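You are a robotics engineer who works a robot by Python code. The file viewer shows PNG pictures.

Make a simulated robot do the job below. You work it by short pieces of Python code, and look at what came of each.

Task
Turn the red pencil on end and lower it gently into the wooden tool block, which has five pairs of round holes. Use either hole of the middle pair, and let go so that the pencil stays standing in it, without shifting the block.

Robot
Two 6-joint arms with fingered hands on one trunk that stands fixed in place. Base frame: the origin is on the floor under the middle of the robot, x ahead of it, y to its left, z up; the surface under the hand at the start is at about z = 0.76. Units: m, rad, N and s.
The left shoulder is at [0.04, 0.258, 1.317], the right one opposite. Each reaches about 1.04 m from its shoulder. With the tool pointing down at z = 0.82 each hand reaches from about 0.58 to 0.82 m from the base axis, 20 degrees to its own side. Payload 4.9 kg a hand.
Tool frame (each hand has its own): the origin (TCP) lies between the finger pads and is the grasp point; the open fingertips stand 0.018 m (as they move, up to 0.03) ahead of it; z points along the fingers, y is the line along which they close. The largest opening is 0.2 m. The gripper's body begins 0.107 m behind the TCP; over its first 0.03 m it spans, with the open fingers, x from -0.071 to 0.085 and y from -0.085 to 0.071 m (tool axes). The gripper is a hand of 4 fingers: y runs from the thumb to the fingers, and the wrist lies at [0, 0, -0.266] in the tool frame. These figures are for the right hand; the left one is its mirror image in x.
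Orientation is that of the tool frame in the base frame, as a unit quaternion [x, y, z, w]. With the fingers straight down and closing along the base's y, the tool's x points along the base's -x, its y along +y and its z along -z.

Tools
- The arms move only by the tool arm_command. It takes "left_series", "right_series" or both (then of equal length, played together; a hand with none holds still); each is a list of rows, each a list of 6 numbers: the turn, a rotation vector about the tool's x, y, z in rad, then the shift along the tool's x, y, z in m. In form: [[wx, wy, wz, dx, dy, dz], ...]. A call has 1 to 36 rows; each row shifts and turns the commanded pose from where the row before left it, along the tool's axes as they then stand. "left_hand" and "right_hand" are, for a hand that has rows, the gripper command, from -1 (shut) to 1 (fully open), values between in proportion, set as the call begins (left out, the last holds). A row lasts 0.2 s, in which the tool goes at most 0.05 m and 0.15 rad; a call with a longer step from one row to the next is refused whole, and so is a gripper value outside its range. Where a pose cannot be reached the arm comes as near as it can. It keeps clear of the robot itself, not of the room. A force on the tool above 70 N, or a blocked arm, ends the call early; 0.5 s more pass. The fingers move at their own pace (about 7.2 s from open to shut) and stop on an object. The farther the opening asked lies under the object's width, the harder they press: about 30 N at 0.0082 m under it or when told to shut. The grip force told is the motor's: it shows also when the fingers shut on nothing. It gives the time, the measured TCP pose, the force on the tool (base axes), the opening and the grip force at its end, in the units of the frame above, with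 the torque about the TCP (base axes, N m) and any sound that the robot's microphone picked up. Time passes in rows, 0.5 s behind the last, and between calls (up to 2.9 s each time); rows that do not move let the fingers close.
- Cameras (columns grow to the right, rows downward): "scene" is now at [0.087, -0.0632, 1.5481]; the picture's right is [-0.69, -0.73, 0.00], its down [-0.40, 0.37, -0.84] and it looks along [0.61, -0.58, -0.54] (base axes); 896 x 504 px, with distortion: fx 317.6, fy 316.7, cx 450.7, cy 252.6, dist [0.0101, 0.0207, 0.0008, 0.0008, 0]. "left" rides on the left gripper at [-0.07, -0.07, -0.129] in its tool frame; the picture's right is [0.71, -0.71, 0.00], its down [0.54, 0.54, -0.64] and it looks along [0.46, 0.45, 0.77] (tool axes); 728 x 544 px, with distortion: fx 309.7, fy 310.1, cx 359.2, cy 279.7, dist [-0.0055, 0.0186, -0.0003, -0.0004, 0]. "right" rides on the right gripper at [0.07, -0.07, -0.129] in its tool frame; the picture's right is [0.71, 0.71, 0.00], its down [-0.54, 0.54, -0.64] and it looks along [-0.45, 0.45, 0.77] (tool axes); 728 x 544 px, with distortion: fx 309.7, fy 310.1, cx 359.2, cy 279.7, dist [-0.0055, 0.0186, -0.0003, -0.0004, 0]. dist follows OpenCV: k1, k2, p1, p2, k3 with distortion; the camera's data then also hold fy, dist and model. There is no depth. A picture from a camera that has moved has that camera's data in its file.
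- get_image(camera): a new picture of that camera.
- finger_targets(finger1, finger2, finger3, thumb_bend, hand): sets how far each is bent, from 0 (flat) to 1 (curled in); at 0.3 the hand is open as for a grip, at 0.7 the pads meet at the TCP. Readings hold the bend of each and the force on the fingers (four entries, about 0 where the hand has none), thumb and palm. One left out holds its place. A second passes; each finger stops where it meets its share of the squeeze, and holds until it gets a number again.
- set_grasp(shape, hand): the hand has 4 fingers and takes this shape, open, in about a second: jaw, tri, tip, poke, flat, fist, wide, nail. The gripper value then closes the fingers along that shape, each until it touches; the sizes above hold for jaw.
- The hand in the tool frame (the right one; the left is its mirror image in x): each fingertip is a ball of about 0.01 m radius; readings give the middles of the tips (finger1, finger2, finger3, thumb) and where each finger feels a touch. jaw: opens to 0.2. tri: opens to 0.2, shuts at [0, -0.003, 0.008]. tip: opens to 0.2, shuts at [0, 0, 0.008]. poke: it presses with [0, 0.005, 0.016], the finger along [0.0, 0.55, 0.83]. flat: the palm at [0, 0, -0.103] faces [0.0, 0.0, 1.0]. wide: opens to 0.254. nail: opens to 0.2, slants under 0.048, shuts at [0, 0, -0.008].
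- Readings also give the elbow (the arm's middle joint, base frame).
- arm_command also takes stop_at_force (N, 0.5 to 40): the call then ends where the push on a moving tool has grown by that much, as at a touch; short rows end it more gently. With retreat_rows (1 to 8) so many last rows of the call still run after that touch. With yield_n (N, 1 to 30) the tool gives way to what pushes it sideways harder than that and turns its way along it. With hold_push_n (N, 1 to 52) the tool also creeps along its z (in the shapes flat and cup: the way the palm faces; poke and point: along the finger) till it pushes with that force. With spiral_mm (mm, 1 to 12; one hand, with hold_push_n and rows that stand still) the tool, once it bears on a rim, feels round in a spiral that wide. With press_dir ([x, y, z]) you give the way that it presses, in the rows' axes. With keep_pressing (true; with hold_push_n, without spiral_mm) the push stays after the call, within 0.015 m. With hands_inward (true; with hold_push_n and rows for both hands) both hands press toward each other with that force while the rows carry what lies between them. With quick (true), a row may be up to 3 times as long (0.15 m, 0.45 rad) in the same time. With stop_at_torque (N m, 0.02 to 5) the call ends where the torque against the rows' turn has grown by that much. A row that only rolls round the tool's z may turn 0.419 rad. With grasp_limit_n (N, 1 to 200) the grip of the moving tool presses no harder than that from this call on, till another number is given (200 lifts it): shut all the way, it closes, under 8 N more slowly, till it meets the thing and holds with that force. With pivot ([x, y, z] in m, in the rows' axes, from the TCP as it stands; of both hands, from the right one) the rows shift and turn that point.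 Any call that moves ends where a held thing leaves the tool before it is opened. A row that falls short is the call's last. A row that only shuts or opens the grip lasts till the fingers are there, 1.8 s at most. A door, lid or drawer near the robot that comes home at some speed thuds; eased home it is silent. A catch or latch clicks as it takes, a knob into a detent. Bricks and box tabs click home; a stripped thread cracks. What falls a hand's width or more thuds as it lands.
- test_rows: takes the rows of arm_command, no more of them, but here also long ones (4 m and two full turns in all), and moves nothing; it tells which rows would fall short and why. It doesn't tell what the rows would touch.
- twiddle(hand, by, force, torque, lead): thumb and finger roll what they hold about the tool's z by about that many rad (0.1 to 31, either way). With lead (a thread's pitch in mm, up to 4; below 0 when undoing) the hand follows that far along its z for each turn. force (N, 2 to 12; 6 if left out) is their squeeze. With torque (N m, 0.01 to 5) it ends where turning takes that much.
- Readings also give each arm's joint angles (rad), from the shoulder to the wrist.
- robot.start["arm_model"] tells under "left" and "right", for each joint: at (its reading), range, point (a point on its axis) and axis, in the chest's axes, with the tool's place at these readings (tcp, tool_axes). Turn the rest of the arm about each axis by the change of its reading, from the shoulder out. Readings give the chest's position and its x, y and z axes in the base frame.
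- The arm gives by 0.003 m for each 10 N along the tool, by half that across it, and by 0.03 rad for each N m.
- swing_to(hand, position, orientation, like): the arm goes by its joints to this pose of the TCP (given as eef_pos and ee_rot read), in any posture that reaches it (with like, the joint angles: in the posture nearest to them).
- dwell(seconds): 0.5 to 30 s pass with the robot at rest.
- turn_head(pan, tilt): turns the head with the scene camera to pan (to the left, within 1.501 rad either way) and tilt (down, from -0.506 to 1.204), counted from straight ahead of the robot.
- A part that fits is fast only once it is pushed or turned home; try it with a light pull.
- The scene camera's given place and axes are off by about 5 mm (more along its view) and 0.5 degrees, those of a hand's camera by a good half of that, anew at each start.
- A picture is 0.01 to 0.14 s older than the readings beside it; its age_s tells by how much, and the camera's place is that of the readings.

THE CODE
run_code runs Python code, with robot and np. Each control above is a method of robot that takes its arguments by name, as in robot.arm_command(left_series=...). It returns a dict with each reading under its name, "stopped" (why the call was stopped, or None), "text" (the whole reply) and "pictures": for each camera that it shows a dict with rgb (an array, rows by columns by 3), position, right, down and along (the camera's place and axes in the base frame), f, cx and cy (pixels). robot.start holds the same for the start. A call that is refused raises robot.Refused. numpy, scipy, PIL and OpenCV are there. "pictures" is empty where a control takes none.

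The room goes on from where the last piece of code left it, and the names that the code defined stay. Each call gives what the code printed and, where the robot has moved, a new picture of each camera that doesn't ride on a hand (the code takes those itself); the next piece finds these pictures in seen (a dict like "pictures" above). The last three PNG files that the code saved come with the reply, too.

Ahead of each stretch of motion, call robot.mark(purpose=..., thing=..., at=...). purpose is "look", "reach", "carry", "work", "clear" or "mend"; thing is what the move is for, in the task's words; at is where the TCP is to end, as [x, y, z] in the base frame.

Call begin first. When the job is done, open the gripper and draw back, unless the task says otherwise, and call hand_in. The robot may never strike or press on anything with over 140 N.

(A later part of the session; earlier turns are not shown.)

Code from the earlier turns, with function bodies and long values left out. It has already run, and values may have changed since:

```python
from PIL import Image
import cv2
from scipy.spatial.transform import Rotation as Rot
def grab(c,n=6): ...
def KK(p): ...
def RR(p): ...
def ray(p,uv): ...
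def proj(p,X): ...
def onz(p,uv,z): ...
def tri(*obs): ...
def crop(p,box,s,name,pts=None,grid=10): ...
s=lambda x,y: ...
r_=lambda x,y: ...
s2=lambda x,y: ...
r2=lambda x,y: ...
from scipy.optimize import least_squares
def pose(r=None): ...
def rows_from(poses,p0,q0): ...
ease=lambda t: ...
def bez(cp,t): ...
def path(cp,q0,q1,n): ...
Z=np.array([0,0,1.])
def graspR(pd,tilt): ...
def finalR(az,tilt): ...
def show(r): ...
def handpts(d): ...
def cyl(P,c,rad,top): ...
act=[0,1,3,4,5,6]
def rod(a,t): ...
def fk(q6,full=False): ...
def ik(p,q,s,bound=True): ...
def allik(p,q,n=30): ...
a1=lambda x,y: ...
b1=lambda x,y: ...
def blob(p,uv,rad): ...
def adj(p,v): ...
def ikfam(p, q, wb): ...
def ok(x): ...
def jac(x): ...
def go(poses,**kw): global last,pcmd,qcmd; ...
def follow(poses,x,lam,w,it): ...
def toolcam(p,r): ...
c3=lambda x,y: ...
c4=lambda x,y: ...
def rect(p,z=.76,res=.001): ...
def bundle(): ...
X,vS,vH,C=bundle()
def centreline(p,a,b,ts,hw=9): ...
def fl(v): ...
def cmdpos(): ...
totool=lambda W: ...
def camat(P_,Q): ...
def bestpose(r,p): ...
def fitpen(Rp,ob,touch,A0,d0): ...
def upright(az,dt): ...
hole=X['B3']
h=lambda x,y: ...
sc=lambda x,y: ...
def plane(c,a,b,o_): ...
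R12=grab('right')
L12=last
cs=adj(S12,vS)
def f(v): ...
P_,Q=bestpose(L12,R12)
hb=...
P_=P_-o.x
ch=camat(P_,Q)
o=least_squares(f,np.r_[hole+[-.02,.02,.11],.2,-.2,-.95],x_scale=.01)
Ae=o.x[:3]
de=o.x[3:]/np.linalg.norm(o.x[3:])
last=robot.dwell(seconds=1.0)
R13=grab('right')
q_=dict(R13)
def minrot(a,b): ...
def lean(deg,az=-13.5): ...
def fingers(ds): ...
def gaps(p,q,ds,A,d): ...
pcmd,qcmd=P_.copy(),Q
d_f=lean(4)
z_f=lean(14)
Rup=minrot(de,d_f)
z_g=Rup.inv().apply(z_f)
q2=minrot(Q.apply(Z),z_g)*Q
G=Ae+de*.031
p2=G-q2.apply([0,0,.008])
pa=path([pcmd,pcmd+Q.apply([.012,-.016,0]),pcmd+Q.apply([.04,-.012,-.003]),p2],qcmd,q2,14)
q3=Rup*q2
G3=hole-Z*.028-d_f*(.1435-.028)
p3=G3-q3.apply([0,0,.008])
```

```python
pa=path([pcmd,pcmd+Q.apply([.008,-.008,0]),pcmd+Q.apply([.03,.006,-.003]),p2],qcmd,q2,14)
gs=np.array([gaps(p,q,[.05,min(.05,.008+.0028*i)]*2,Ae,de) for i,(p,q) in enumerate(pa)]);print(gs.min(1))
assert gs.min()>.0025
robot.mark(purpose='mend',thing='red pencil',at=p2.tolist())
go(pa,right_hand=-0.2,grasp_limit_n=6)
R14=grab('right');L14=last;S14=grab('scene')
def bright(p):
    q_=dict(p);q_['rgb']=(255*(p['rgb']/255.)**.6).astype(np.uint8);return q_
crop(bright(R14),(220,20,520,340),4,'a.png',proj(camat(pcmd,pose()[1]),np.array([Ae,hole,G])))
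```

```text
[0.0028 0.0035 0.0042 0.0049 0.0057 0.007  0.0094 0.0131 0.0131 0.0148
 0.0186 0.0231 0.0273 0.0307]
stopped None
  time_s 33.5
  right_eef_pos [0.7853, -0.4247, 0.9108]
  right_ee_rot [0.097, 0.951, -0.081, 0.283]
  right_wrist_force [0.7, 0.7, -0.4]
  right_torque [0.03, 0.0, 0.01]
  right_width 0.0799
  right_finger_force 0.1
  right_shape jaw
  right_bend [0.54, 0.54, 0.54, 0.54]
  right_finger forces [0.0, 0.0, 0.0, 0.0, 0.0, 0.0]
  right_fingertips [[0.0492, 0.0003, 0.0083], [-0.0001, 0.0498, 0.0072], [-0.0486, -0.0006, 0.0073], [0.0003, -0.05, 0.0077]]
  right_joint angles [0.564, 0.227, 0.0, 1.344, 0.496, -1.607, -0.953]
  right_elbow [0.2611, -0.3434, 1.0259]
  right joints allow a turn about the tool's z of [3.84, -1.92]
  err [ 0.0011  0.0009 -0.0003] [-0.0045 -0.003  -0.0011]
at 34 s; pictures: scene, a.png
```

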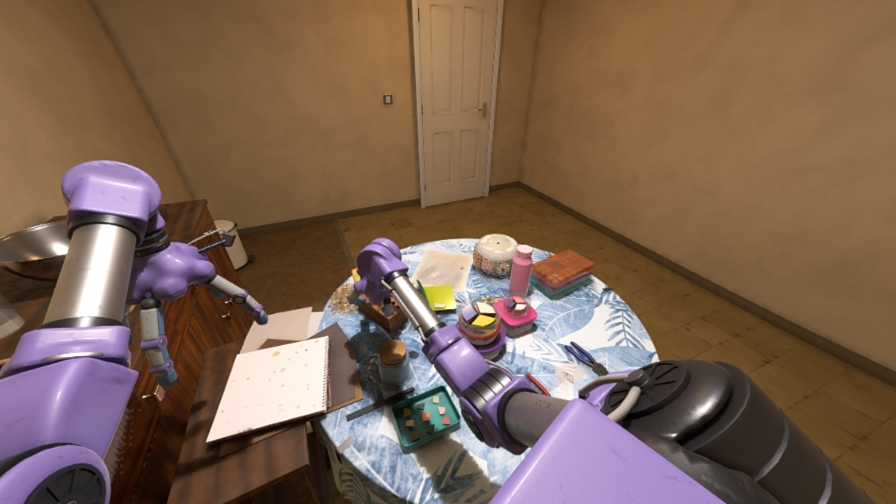

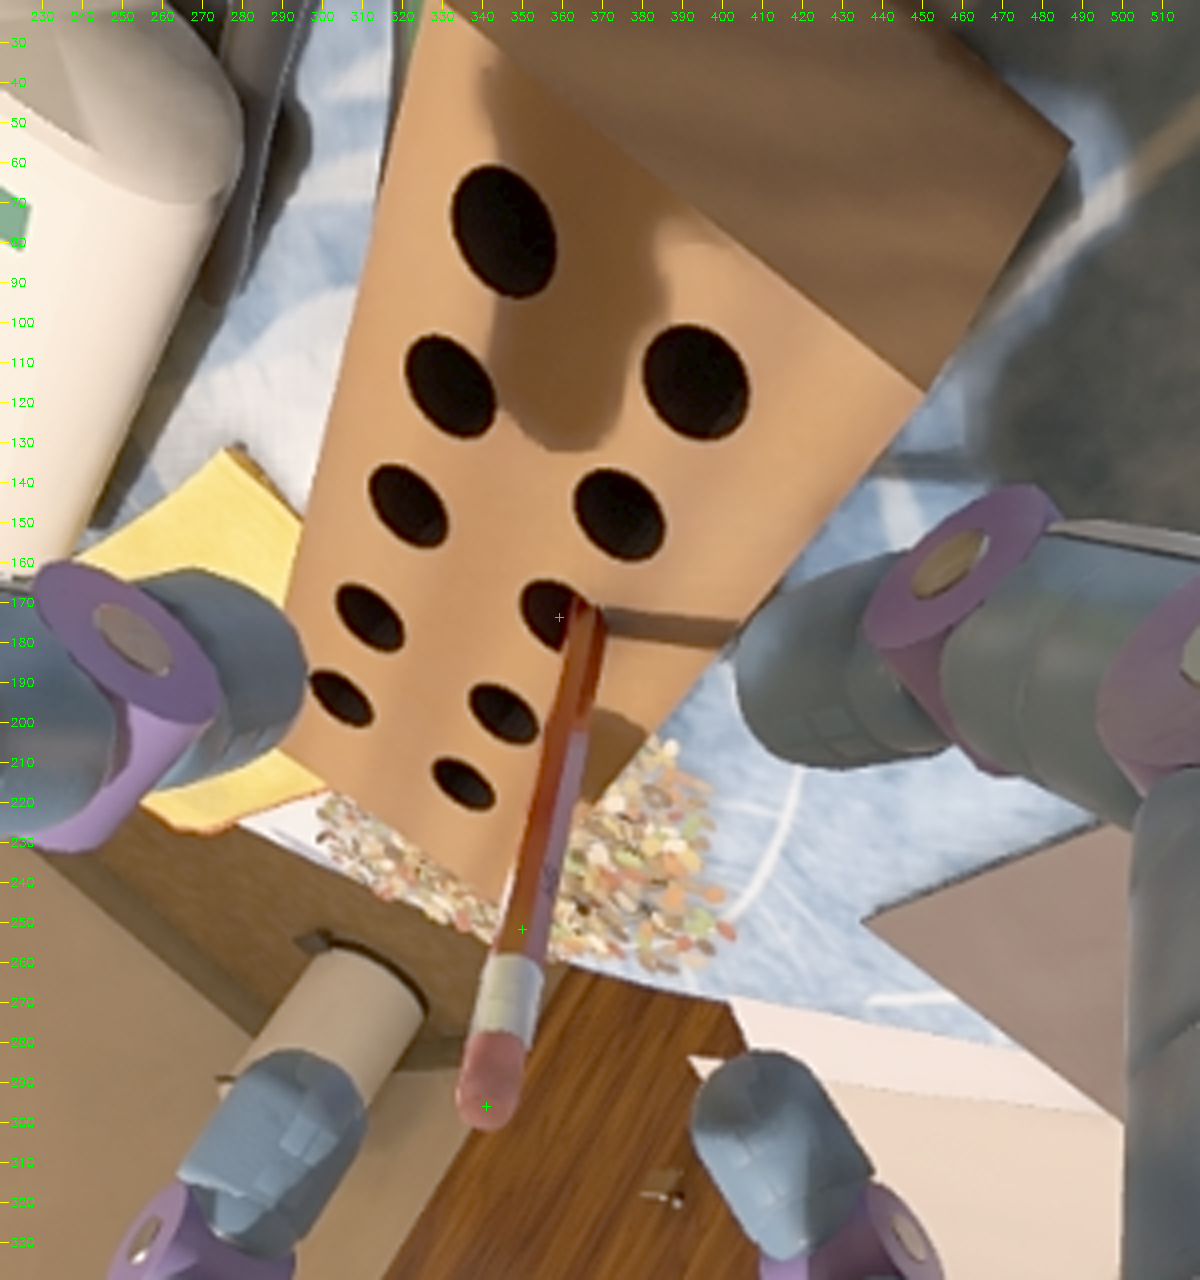

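```python
go([(pcmd,qcmd)]*6,right_hand=-1,grasp_limit_n=6)
R15=grab('right');L15=last
crop(bright(R15),(220,20,520,340),3,'a.png',proj(camat(pcmd,pose()[1]),np.array([Ae,hole,G])))
```

```text
stopped None
  time_s 37.7
  right_eef_pos [0.7849, -0.4249, 0.9111]
  right_ee_rot [0.098, 0.951, -0.081, 0.282]
  right_wrist_force [0.0, -1.7, 0.4]
  right_mean force [-0.21, -0.34, 0.26]
  right_torque [0.01, 0.03, 0.02]
  right_width 0.0
  right_finger_force 4.6
  right_shape jaw
  right_bend [0.69, 0.69, 0.69, 0.7]
  right_finger forces [3.7, 5.6, 4.0, 0.0, 7.8, 0.0]
  right_fingertips [[0.0117, -0.0001, 0.0088], [-0.0001, 0.0106, 0.0084], [-0.0114, -0.0004, 0.0085], [-0.0007, -0.0112, 0.0086]]
  right_touch [[0.0031, 0.0004, 0.01], [-0.0006, 0.0033, 0.0087], [-0.0053, -0.0002, 0.0084], [-0.0003, -0.0043, 0.0085]]
  right_joint angles [0.562, 0.227, 0.0, 1.347, 0.497, -1.609, -0.951]
  right_elbow [0.2611, -0.3434, 1.0259]
  right joints allow a turn about the tool's z of [3.84, -1.92]
  err [0.0007 0.0007 0.    ] [-0.0038 -0.0009  0.0006]
at 38 s; pictures: scene, a.png
```

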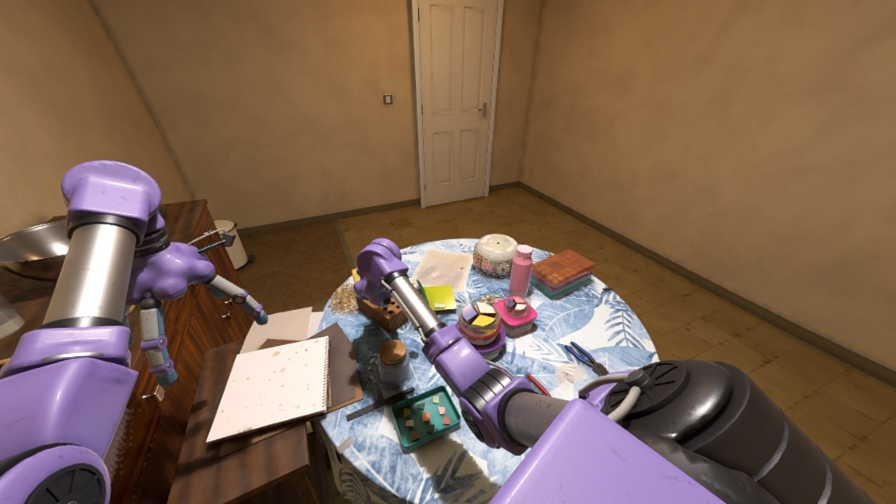

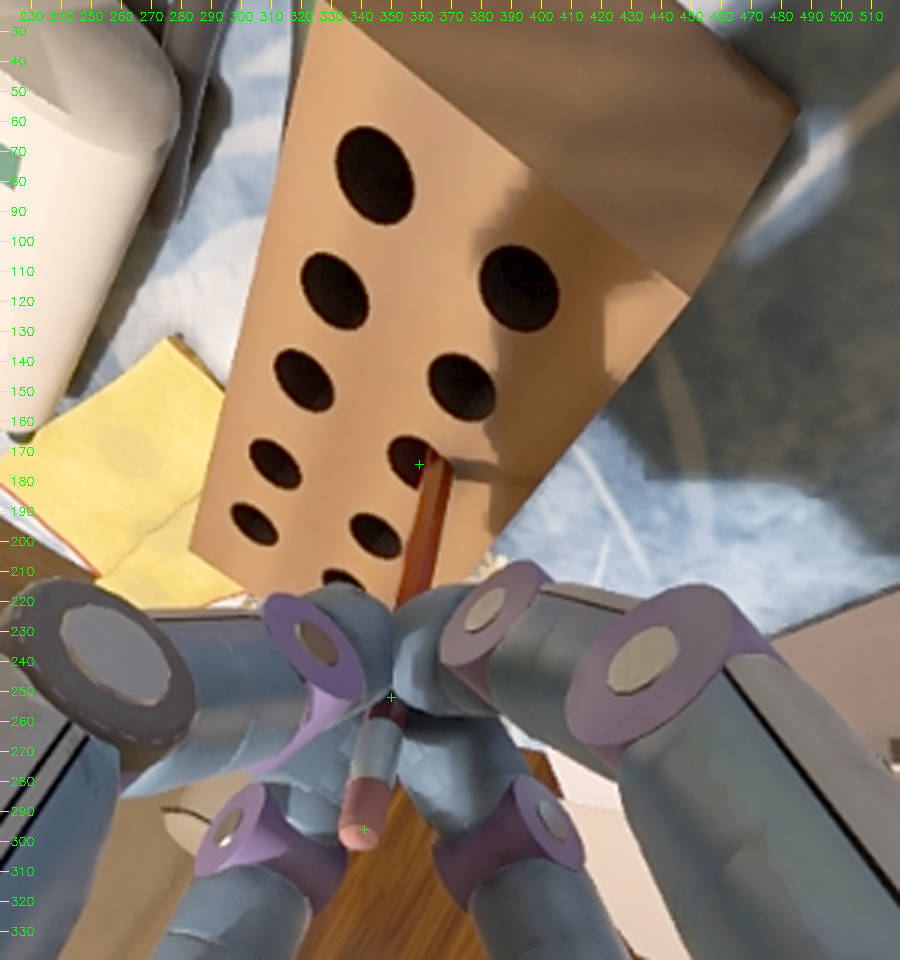

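```python
ds=np.cumsum([.001]*4+[.002]*3+[.003]*7+[.002,.002]);pst=pcmd.copy()
pa=[(pst-de*d,qcmd) for d in ds]
robot.mark(purpose='mend',thing='red pencil',at=pa[-1][0].tolist())
go(pa,stop_at_force=2.0)
R16=grab('right');L16=last
P_,Q=pose();print('pulled',(pst-P_)@de)
crop(bright(R16),(220,20,520,340),4,'a.png',proj(camat(P_,Q),np.array([X[k] for k in('A1','B1','A3','B3','A5')])))
```

```text
stopped stopped in row 2 (right hand): the force on the tool changed by as much as was asked; the commanded pose now lies on the row's line, as far along as the tool got
  time_s 38.7
  right_eef_pos [0.7851, -0.4244, 0.9114]
  right_ee_rot [0.097, 0.951, -0.08, 0.283]
  right_wrist_force [0.7, 0.5, 0.1]
  right_torque [-0.05, 0.06, -0.01]
  right_width 0.0
  right_finger_force 4.7
  right_shape jaw
  right_bend [0.69, 0.69, 0.69, 0.7]
  right_finger forces [3.8, 6.0, 3.9, 0.0, 7.0, 0.0]
  right_fingertips [[0.0117, -0.0001, 0.0088], [-0.0001, 0.0106, 0.0084], [-0.0114, -0.0004, 0.0085], [-0.0007, -0.0112, 0.0086]]
  right_touch [[0.0037, 0.0003, 0.0102], [0.0005, 0.0046, 0.0089], [-0.0054, 0.0, 0.0077], [0.0002, -0.0036, 0.009]]
  right_joint angles [0.564, 0.227, 0.0, 1.347, 0.497, -1.609, -0.951]
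  right_elbow [0.2611, -0.3434, 1.0259]
  right joints allow a turn about the tool's z of [3.84, -1.92]
  err [ 0.0139 -0.0051 -0.0316] [-0.0064 -0.0028 -0.0006]
pulled 0.0001901789275784597
at 39 s; pictures: scene, a.png
```

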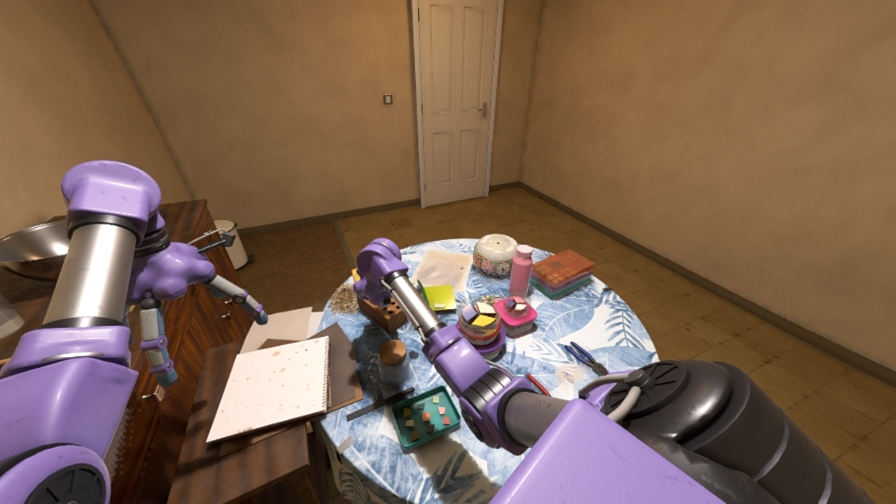

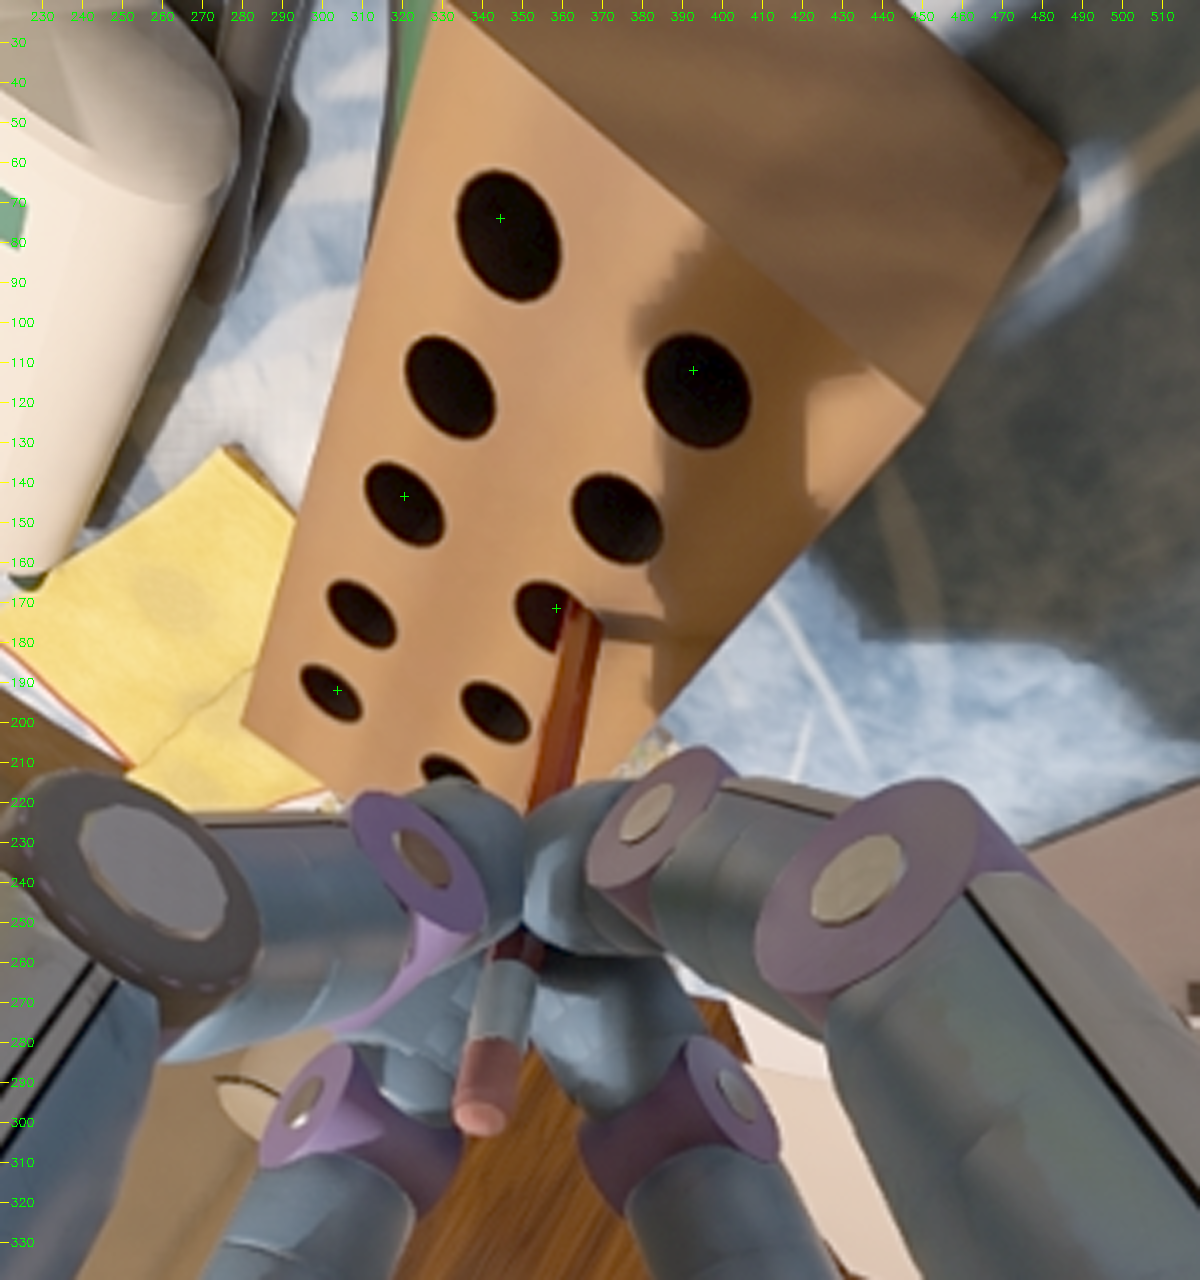

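```python
pcmd=pst-de*.0004
def holec(p,uv,rad=22):
    u,v=int(round(uv[0])),int(round(uv[1]))
    if u<rad or v<rad or v>=544-rad:return None
    g=p['rgb'][v-rad:v+rad+1,u-rad:u+rad+1,0].astype(np.float32)
    G_=cv2.resize(g,None,fx=6,fy=6,interpolation=cv2.INTER_LINEAR);m=(G_<40).astype(np.uint8)
    n,lab,st,cen=cv2.connectedComponentsWithStats(m);l=lab[rad*6+3,rad*6+3]
    if l==0 or st[l,0]==0 or st[l,1]==0 or st[l,0]+st[l,2]>=G_.shape[1] or st[l,1]+st[l,3]>=G_.shape[0]:return None
    c=(cen[l]+.5)/6-.5;return np.array([u-rad+c[0],v-rad+c[1]])
c14=camat(p2,pose(L14)[1]);HK=['A1','A2','A3','A4','B1','B2','B4']
H14={k:holec(R14,proj(c14,X[k])[0]) for k in HK}
o=least_squares(lambda v:np.r_[np.concatenate([(proj(adj(c14,v),X[k])[0]-u)/.3 for k,u in H14.items()]),v[:3]/.002],np.zeros(6),x_scale=.001);c14=adj(c14,o.x);print(o.x)
BC=np.mean([X[k] for k in('c1','c2','c3','c4')],0)
def bgshift(p):
    a=cv2.cvtColor(R14['rgb'],cv2.COLOR_RGB2GRAY);b=cv2.cvtColor(p['rgb'],cv2.COLOR_RGB2GRAY)
    m=np.zeros_like(a);m[5:130,130:300]=255;m[5:130,520:600]=255
    f0=cv2.goodFeaturesToTrack(a,60,.03,8,mask=m);f1,st,er=cv2.calcOpticalFlowPyrLK(a,b,f0,None);return np.median((f1-f0)[:,0],0)
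def blockpose(p,c):
    H={k:holec(p,proj(c,X[k])[0]) for k in HK};H={k:u for k,u in H.items() if u is not None}
    mv=lambda v,W:Rot.from_rotvec([0,0,v[2]]).apply(W-BC)+BC+[v[0],v[1],0]
    o=least_squares(lambda v:np.concatenate([proj(c,mv(v,X[k]))[0]-u for k,u in H.items()]),np.zeros(3),x_scale=.001)
    print('block centre shift mm',np.round(o.x[:2]*1000,1),'yaw deg',round(np.degrees(o.x[2]),2),'res',round(np.abs(o.fun).max(),2),len(H));return mv(o.x,X['B3'])
for p in(R14,R15,R16):print(bgshift(p),blockpose(p,c14)-hole)
Image.fromarray(bright(R16)['rgb']).resize((1456,1088),Image.LANCZOS).save('a.png')
```

```text
[ 0.0005  0.0002  0.     -0.0001  0.0002 -0.    ]
block centre shift mm [-0.  0.] yaw deg 0.01 res 0.26 7
[0. 0.] [-0.  0.  0.]
block centre shift mm [ 0.7 -0.3] yaw deg 0.01 res 0.37 7
[-0.5063  0.5115] [ 0.0007 -0.0003  0.    ]
block centre shift mm [ 0.8 -1. ] yaw deg -1.51 res 0.39 7
[-0.7242 -0.252 ] [ 0.0011 -0.0006  0.    ]
at 39 s; pictures: a.png
```

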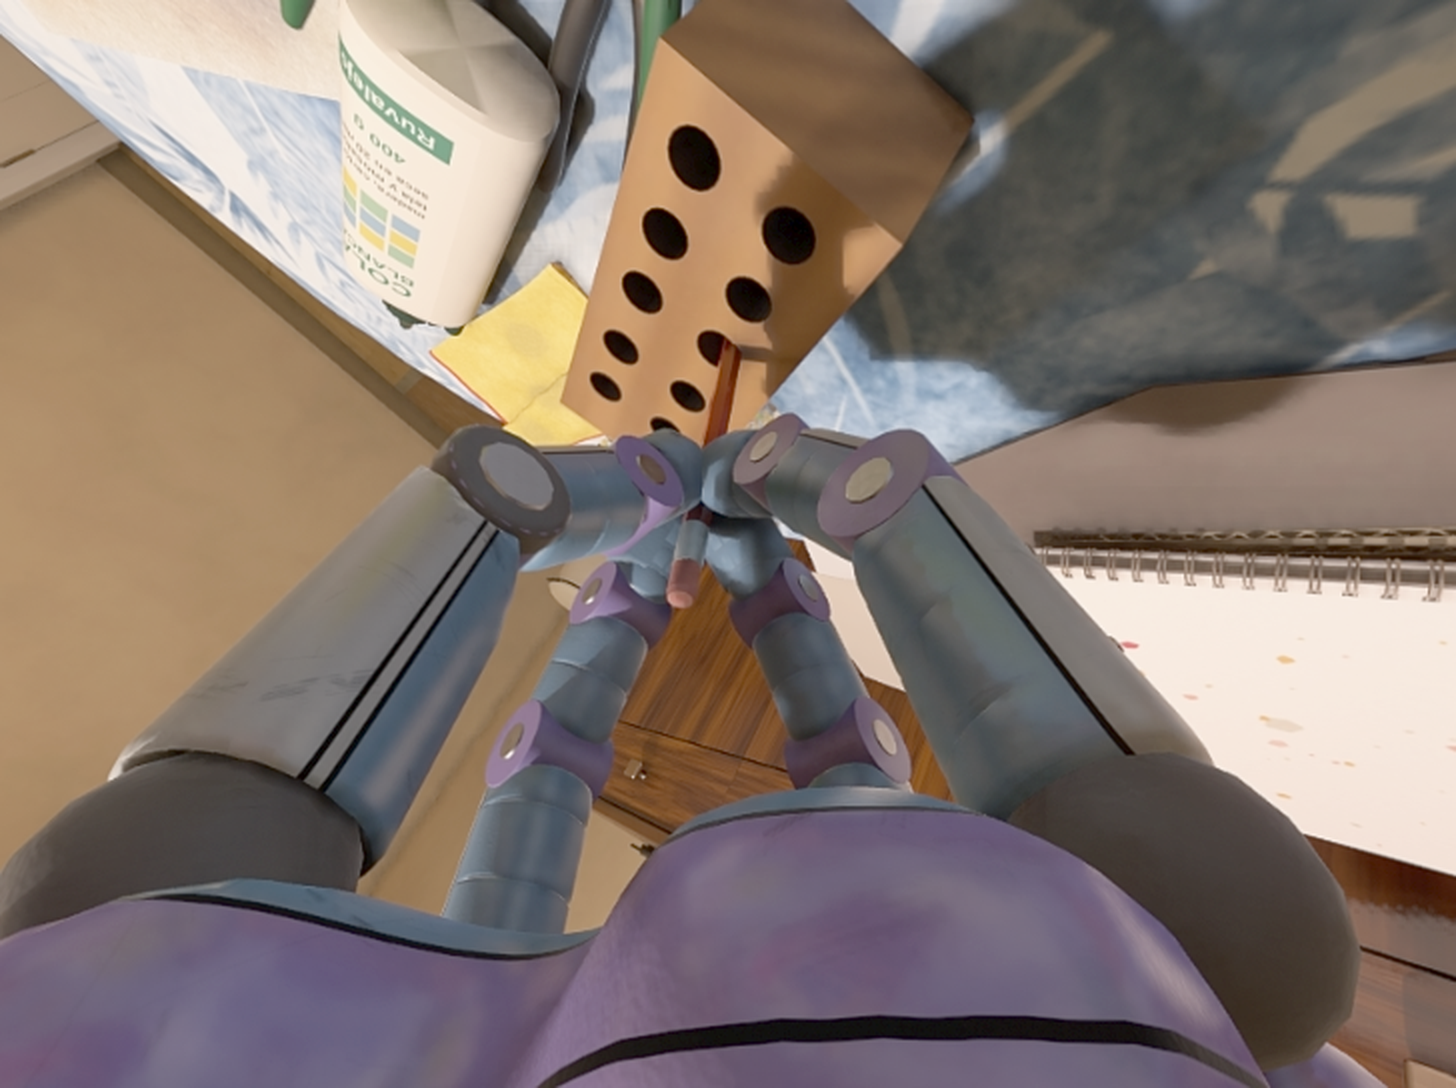

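```python
gt=np.array([-.0003,-.0002,.0086]);G0=pst+q2.apply(gt)
azp=np.degrees(np.arctan2(de[1],de[0]));lam0=np.degrees(np.arccos(-de[2]))
piv=G0+de*(.1435-.011)
def penpose(lam,tw,push=0):
    d=lean(lam,azp);l1=13.5
    if lam>=l1:Gp=piv-d*.1325
    else:
        d1=lean(l1,azp);s1=(piv[2]-hole[2])/d1[2];Gp=piv-d1*s1-d*(.1325-s1)
    q=Rot.from_rotvec(-d*tw)*minrot(de,d)*q2
    return Gp+d*push-q.apply(gt),q
def look(name='a.png'):
    global Rn,cn
    Rn=grab('right');P_,Q=bestpose(last,Rn);cn=camat(P_-np.array([.0007,.0007,0]),Q)
    hb=blockpose(Rn,cn);crop(bright(Rn),(220,20,520,340),3,name,proj(cn,np.array([X[k] for k in('A1','B1','A3','B3','A5')])));return hb
pa=[penpose(lam0-1.2*i/3,.08*i/3,.0003) for i in(1,2,3)]
robot.mark(purpose='mend',thing='red pencil',at=pa[-1][0].tolist())
go(pa+[pa[-1]]*2);look()
```

```text
stopped None
  time_s 40.6
  right_eef_pos [0.7868, -0.4253, 0.9127]
  right_ee_rot [0.058, 0.958, -0.084, 0.27]
  right_wrist_force [0.1, 0.1, 0.6]
  right_mean force [0.15, 0.56, 0.29]
  right_torque [-0.02, 0.02, -0.03]
  right_width 0.0
  right_finger_force 5.8
  right_shape jaw
  right_bend [0.69, 0.69, 0.69, 0.7]
  right_finger forces [4.4, 6.4, 5.5, 0.1, 8.3, 0.0]
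  right_fingertips [[0.0117, -0.0001, 0.0088], [-0.0001, 0.0106, 0.0084], [-0.0114, -0.0004, 0.0085], [-0.0007, -0.0112, 0.0086]]
  right_touch [[0.0045, 0.0004, 0.0101], [0.0002, 0.0039, 0.0091], [-0.0039, 0.0005, 0.0078], [0.0001, -0.0039, 0.0084]]
  right_joint angles [0.586, 0.236, 0.0, 1.321, 0.532, -1.63, -1.037]
  right_elbow [0.2674, -0.3471, 1.0337]
  right joints allow a turn about the tool's z of [4.014, -1.92]
  err [0.0002 0.0017 0.0007] [ 0.0003 -0.0011 -0.0026]
block centre shift mm [ 1.4 -1.5] yaw deg -3.28 res 0.55 7
at 42 s; pictures: scene, a.png
```

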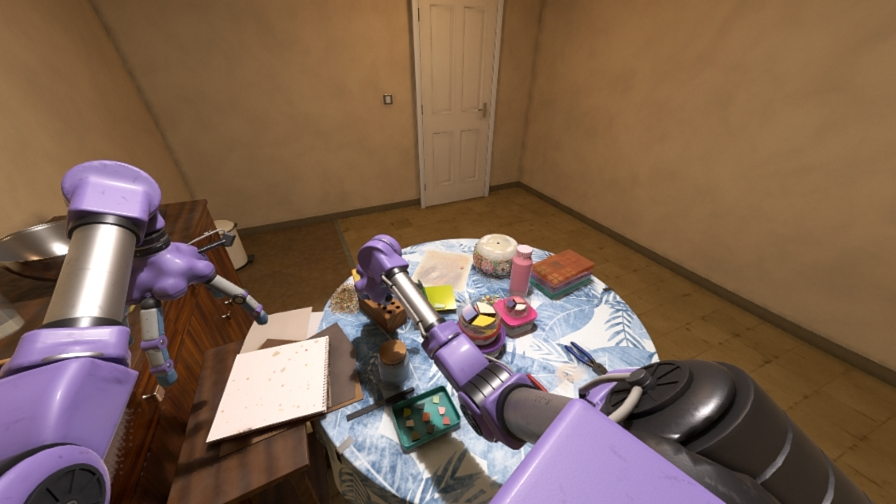

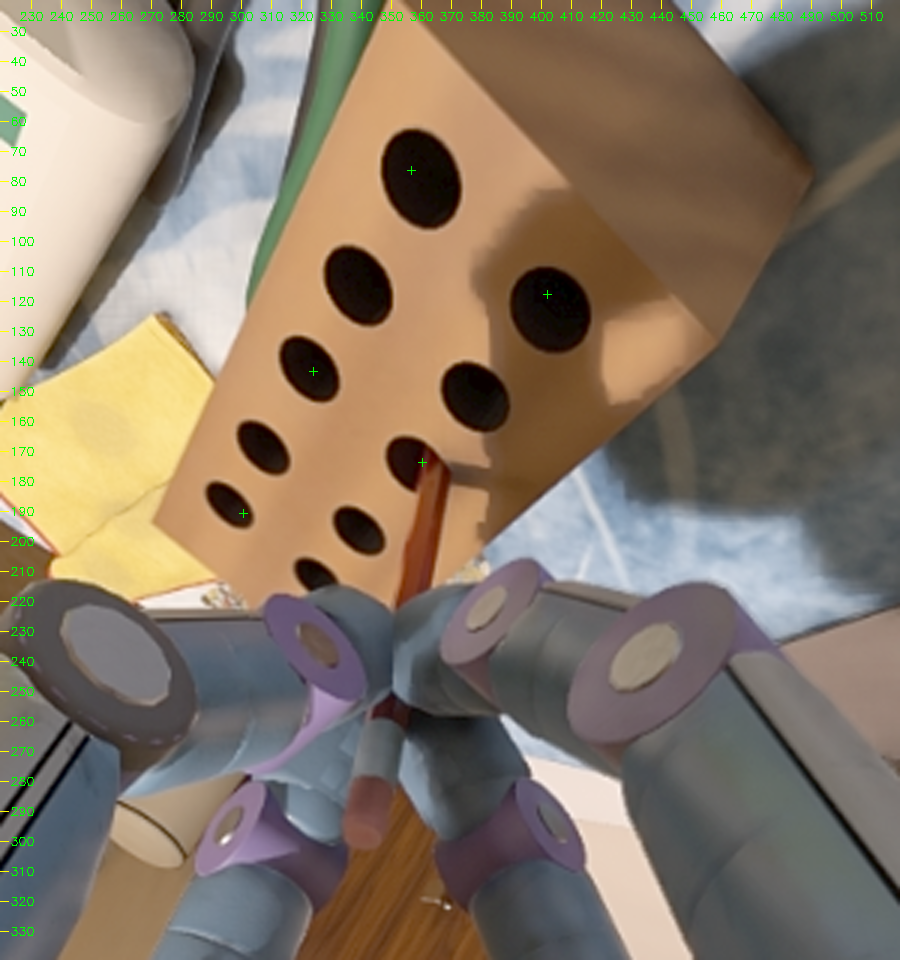

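```python
Rprev=Rn;print(look()-hole);print(Rprev['position'],Rn['position'])
crop(bright(Rn),(330,150,390,230),10,'b.png');crop(bright(R15),(330,150,390,230),10,'c.png')
```

```text
block centre shift mm [ 0.5 -1.3] yaw deg -4.7 res 0.72 7
[ 0.0015 -0.0003  0.    ]
[ 0.6517 -0.4653  0.9926] [ 0.6516 -0.4653  0.9927]
at 45 s; pictures: a.png, b.png, c.png
```

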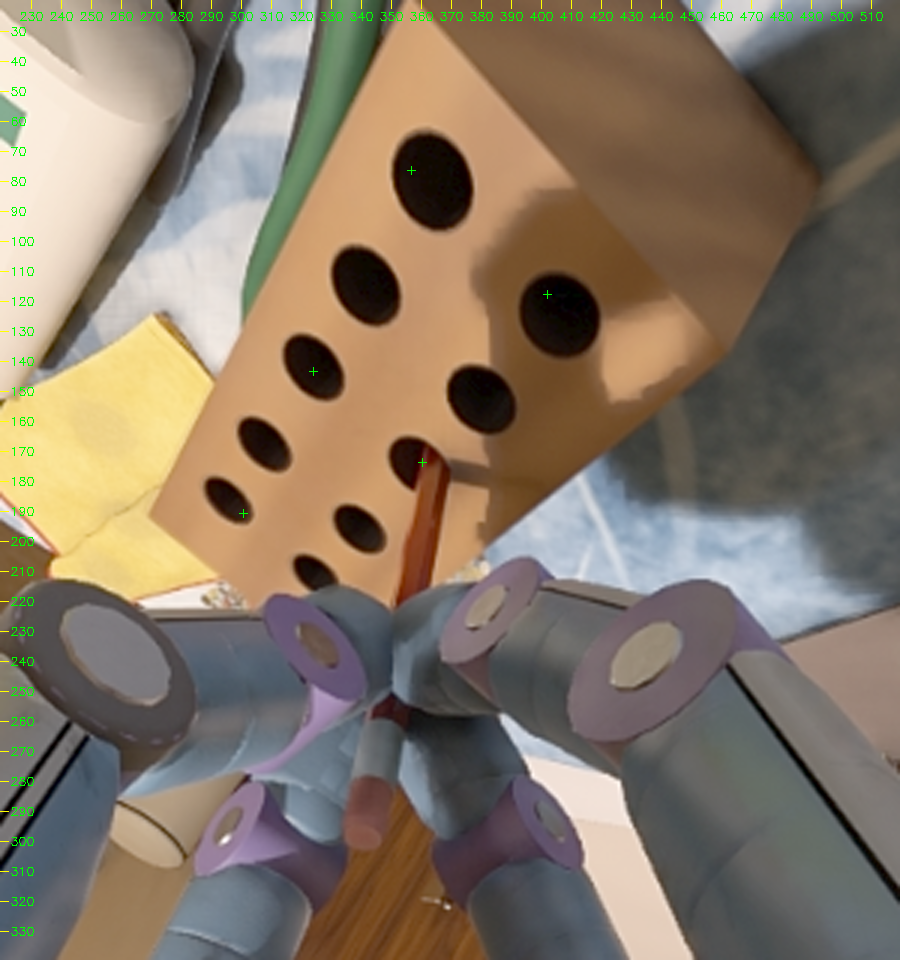

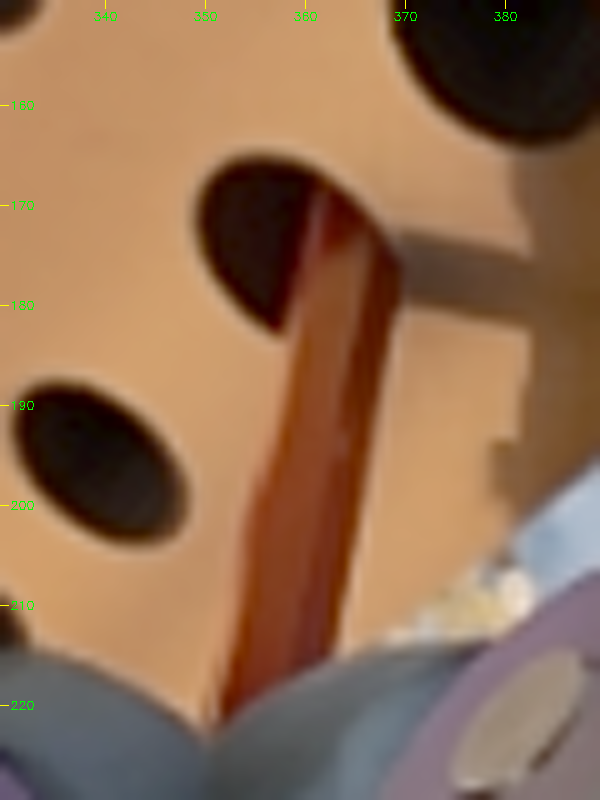

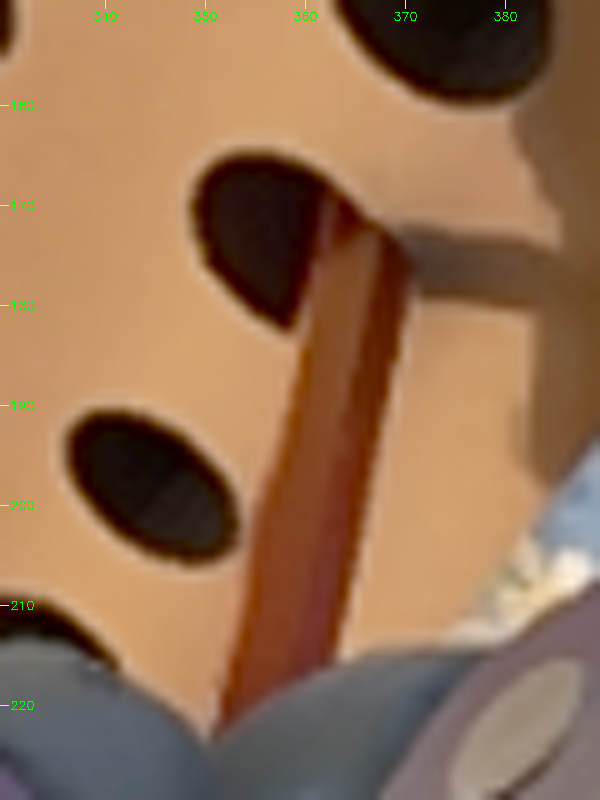

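```python
bv=np.array([.001,-.001,np.radians(-5.5)])
mvb=lambda v,W:Rot.from_rotvec([0,0,v[2]]).apply(W-BC)+BC+[v[0],v[1],0]
def quicklook():
    global Rn,cn,bv
    Rn=grab('right',1);cn=camat(pcmd,pose()[1])
    H={k:holec(Rn,proj(cn,mvb(bv,X[k]))[0],26) for k in HK};H={k:u for k,u in H.items() if u is not None}
    if len(H)<3:print('holes lost');return False
    o=least_squares(lambda v:np.concatenate([proj(cn,mvb(v,X[k]))[0]-u for k,u in H.items()]),bv,x_scale=.001);bv=o.x
    print('t',last['time_s'],'block mm',np.round(bv[:2]*1000,1),'yaw',round(np.degrees(bv[2]),2),'res',round(np.abs(o.fun).max(),2),len(H),'F',last['right_wrist_force'],'T',last['right_torque'],last['right_finger forces'],last['stopped']);return True
def goq(poses,**kw):
    global last,pcmd,qcmd
    last=robot.arm_command(right_series=rows_from(poses,pcmd,qcmd),**kw);pcmd,qcmd=poses[-1]
st=dict(lam=lam0-1.2,tw=.08,dn=0.)
def stroke(lam,tws,dn):
    seq=[];t0=st['tw']
    for t1 in tws:
        k=int(np.ceil(abs(t1-t0)/.14));seq+=list(np.linspace(t0,t1,k+1)[1:]);t0=t1
    pa=[]
    for i,t in enumerate(seq):
        a=(i+1)/len(seq);p,q=penpose(st['lam']+(lam-st['lam'])*a,t,.0003);pa.append((p-Z*(st['dn']+(dn-st['dn'])*min(1,(i+1)/2)),q))
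    robot.mark(purpose='mend',thing='red pencil',at=pa[-1][0].tolist());goq(pa);st.update(lam=lam,tw=t0,dn=dn)
for lam,tws in[(21,[.55,0]),(18,[-.5,0])]:
    stroke(lam,tws,.0012)
    if not quicklook() or last['stopped'] or np.linalg.norm(bv[:2])>.0045 or abs(np.degrees(bv[2]))>7.5:break
print(st);crop(bright(Rn),(220,20,520,340),3,'a.png',proj(cn,np.array([X[k] for k in('A1','B1','A3','B3','A5')])))
```

```text
t 47.2 block mm [ 2.8 -0.7] yaw -3.52 res 0.51 7 F [0.4, -0.2, -0.4] T [-0.01, 0.03, -0.01] [4.5, 8.5, 5.3, 0.1, 9.9, 0.0] None
t 49.4 block mm [ 9.7 -3.7] yaw -3.13 res 0.36 3 F [-1.0, 0.0, 0.3] T [0.0, -0.01, 0.02] [4.4, 8.6, 5.1, 0.0, 9.6, 0.0] None
{'lam': 18, 'tw': 0, 'dn': 0.0012}
at 50 s; pictures: scene, a.png
```

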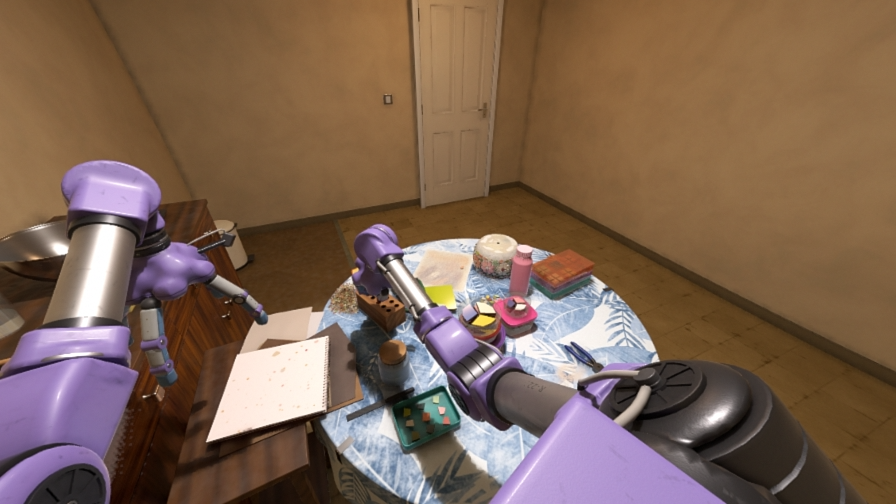

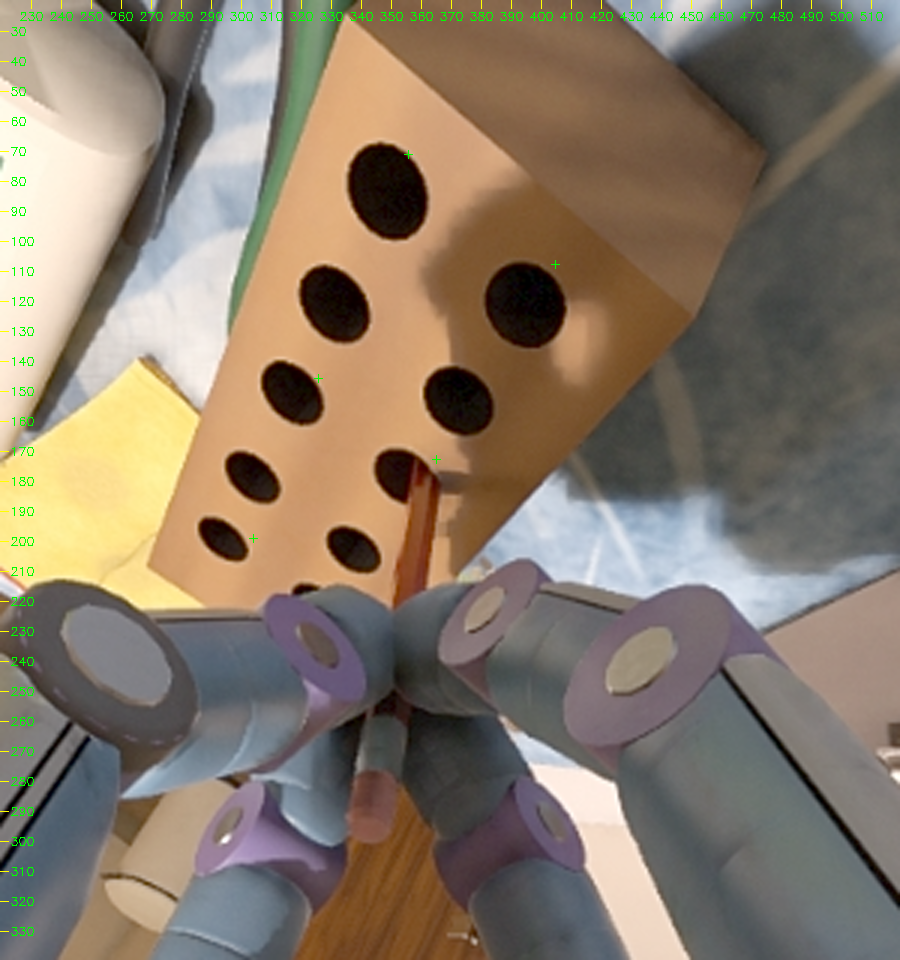

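```python
g3=lambda x,y:(220+x/3-.5,20+y/3-.5)
def fullfit(c,pts):
    def mv(v,W):return Rot.from_rotvec(v[3:]).apply(W-BC)+BC+v[:3]
    o=least_squares(lambda v:np.concatenate([proj(c,mv(v,X[k]))[0]-u for k,u in pts.items()]),np.zeros(6),x_scale=.001)
    print('shift mm',np.round(o.x[:3]*1000,1),'rot deg',np.round(np.degrees(o.x[3:]),2),'res',round(np.abs(o.fun).max(),2),len(pts));return o.x
def allholes(p,c,v):
    H={k:holec(p,proj(c,mvb(v,X[k]))[0],24) for k in HK+['A5','B5']};return {k:u for k,u in H.items() if u is not None and u[1]<205}
fullfit(c14,{k:u for k,u in allholes(R14,c14,[0,0,0]).items() if k!='A5'});fullfit(cn,allholes(Rn,cn,bv))
pb,qb=pcmd.copy(),qcmd
tg=pb+np.array([-.0092,.0036,0]);dn_=lean(22.4,azp);qt=Rot.from_rotvec(-dn_*.5)*minrot(de,dn_)*q2
robot.mark(purpose='mend',thing='wooden tool block',at=tg.tolist())
goq(path([pb,tg],qb,qt,6)+[(tg,qt)]*3);bv=np.array([0,0,bv[2]]);quicklook();print(last.get('right_mean force'))
fullfit(cn,allholes(Rn,cn,bv))
crop(bright(Rn),(220,20,520,340),3,'a.png',proj(cn,np.array([X[k] for k in('A1','B1','A3','B3','A5')])))
crop(bright(Rn),(330,150,390,230),10,'b.png')
```

```text
shift mm [ 0.3 -0.  -0.2] rot deg [ 0.1  -0.17  0.03] res 0.16 7
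shift mm [ 8.7 -4.   1.2] rot deg [ 0.07  0.29 -3.44] res 0.46 8
t 51.6 block mm [ 7.2 -0. ] yaw -0.58 res 0.43 3 F [-0.1, 0.0, -0.3] T [-0.04, -0.02, -0.01] [4.7, 8.5, 5.3, 0.0, 9.5, 0.0] None
[0.06, -0.19, 0.14]
shift mm [ 6.  -0.4  1.8] rot deg [-0.37  0.2  -0.45] res 0.35 9
at 52 s; pictures: scene, a.png, b.png
```

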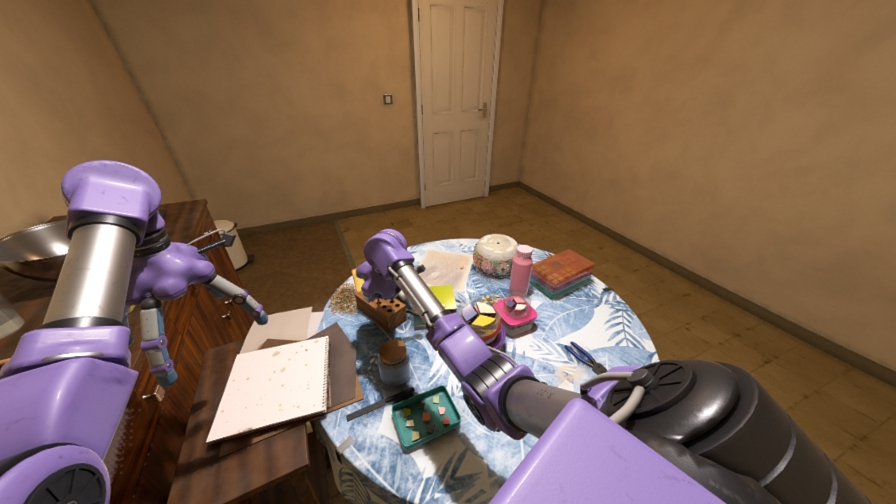

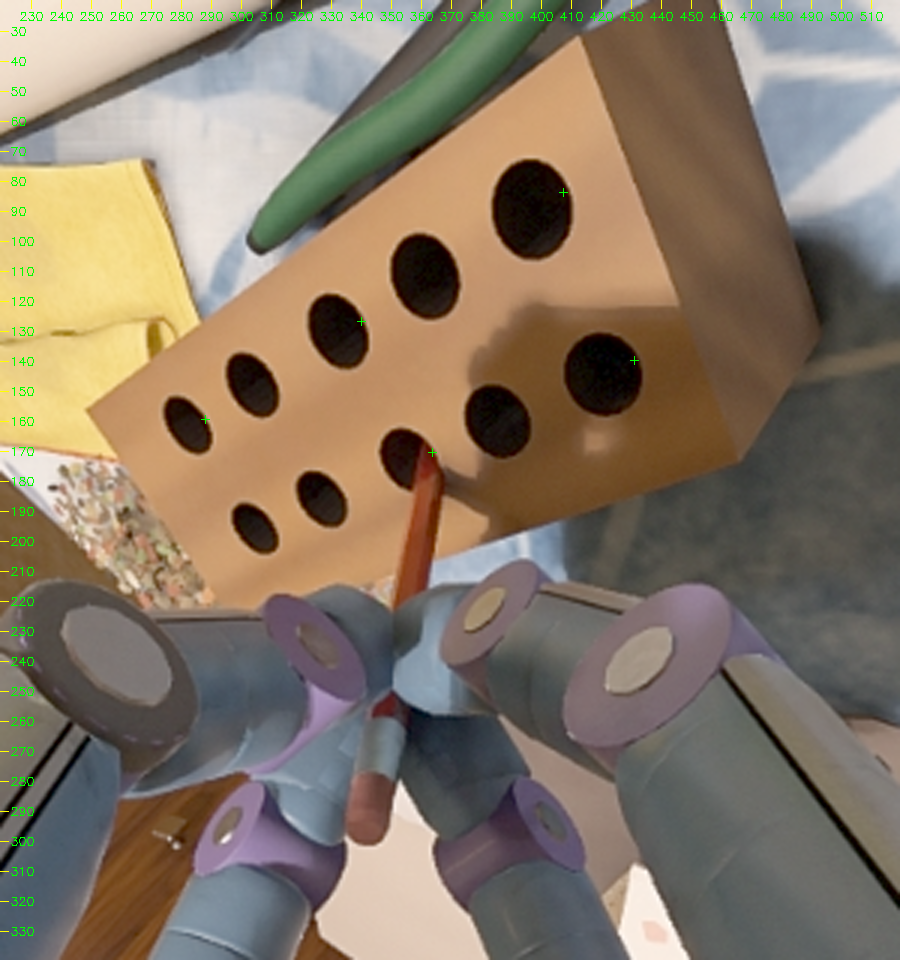

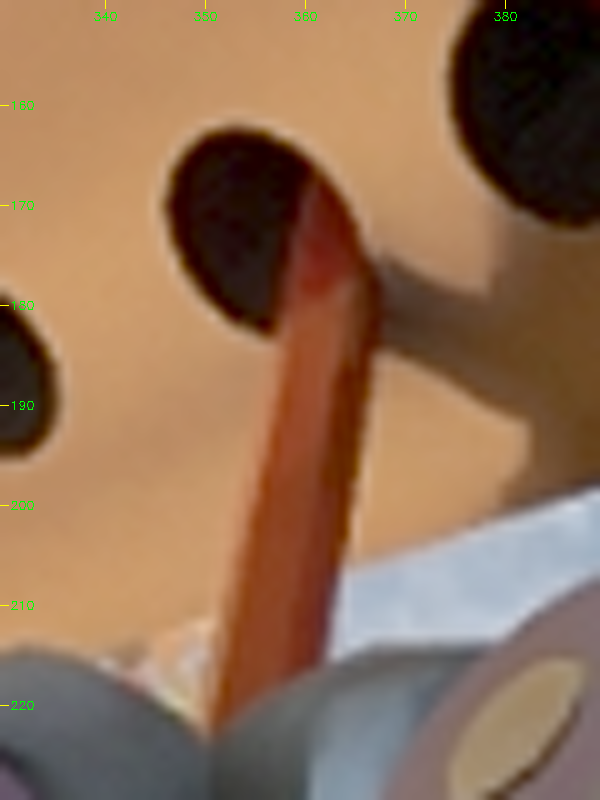

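```python
bv=np.array([.006,-.0004,np.radians(-.5)]);bz=.0015
def quicklook():
    global Rn,cn,bv,bz
    Rn=grab('right',1);cn=camat(pcmd,pose()[1]);H=allholes(Rn,cn,bv)
    if len(H)<5:print('holes lost');return False
    o=least_squares(lambda v:np.concatenate([proj(cn,mvb(v,X[k])+Z*v[3])[0]-u for k,u in H.items()]),np.r_[bv,bz],x_scale=.001,loss='soft_l1',f_scale=.4);bv=o.x[:3];bz=o.x[3]
    print('t',last['time_s'],'block',np.round(bv[:2]*1000,1),'z',round(bz*1000,1),'yaw',round(np.degrees(bv[2]),2),'res',round(np.abs(o.fun).max(),2),len(H),'F',last.get('right_mean force'),last['right_wrist_force'],last['stopped'],[k for k in last if 'reach' in k]);return not any('reach' in k for k in last) and not last['stopped']
def pdir(Gp):
    hb=mvb(bv,X['B3'])+Z*.0015;u=hb-Gp;u[2]=0;u/=np.linalg.norm(u);d=hb-.004*u-Gp;return d/np.linalg.norm(d),np.linalg.norm(d)
Gc=pcmd+qcmd.apply(gt);dc=dn_.copy();tw=.5
def stroke2(G1,d1,tw1,thing='red pencil'):
    global Gc,dc,tw
    k=max(3,int(np.ceil(abs(tw1-tw)/.14)));pa=[]
    for i in range(1,k+1):
        a=i/k;d=dc*(1-a)+d1*a;d/=np.linalg.norm(d);q=Rot.from_rotvec(-d*(tw+(tw1-tw)*a))*minrot(de,d)*q2;pa.append((Gc*(1-a)+G1*a-q.apply(gt),q))
    robot.mark(purpose='mend',thing=thing,at=pa[-1][0].tolist());goq(pa+[pa[-1]]*2);Gc,dc,tw=G1,d1,tw1
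for it in range(3):
    d,L=pdir(Gc);G1=Gc-d*.002-np.r_[np.clip(bv[:2]*.5,-.003,.003),0]
    stroke2(G1,d,-.55 if tw>0 else .55);okk=quicklook();d,L=pdir(Gc);print('   lean',round(np.degrees(np.arccos(-d[2])),1),'inside',round(.1435-L,4))
    if not okk or np.linalg.norm(bv[:2])>.008 or abs(np.degrees(bv[2]))>5 or bz>.0045:break
crop(bright(Rn),(220,20,520,340),3,'a.png',proj(cn,np.array([X[k] for k in('A1','B1','A3','B3','A5')])))
```

```text
t 54.0 block [5.4 0.1] z 2.3 yaw 3.95 res 1.04 7 F [-0.45, 0.03, -0.06] [0.8, -0.4, 0.0] None []
   lean 26.1 inside 0.0545
holes lost
   lean 27.5 inside 0.0514
at 56 s; pictures: scene, a.png
```

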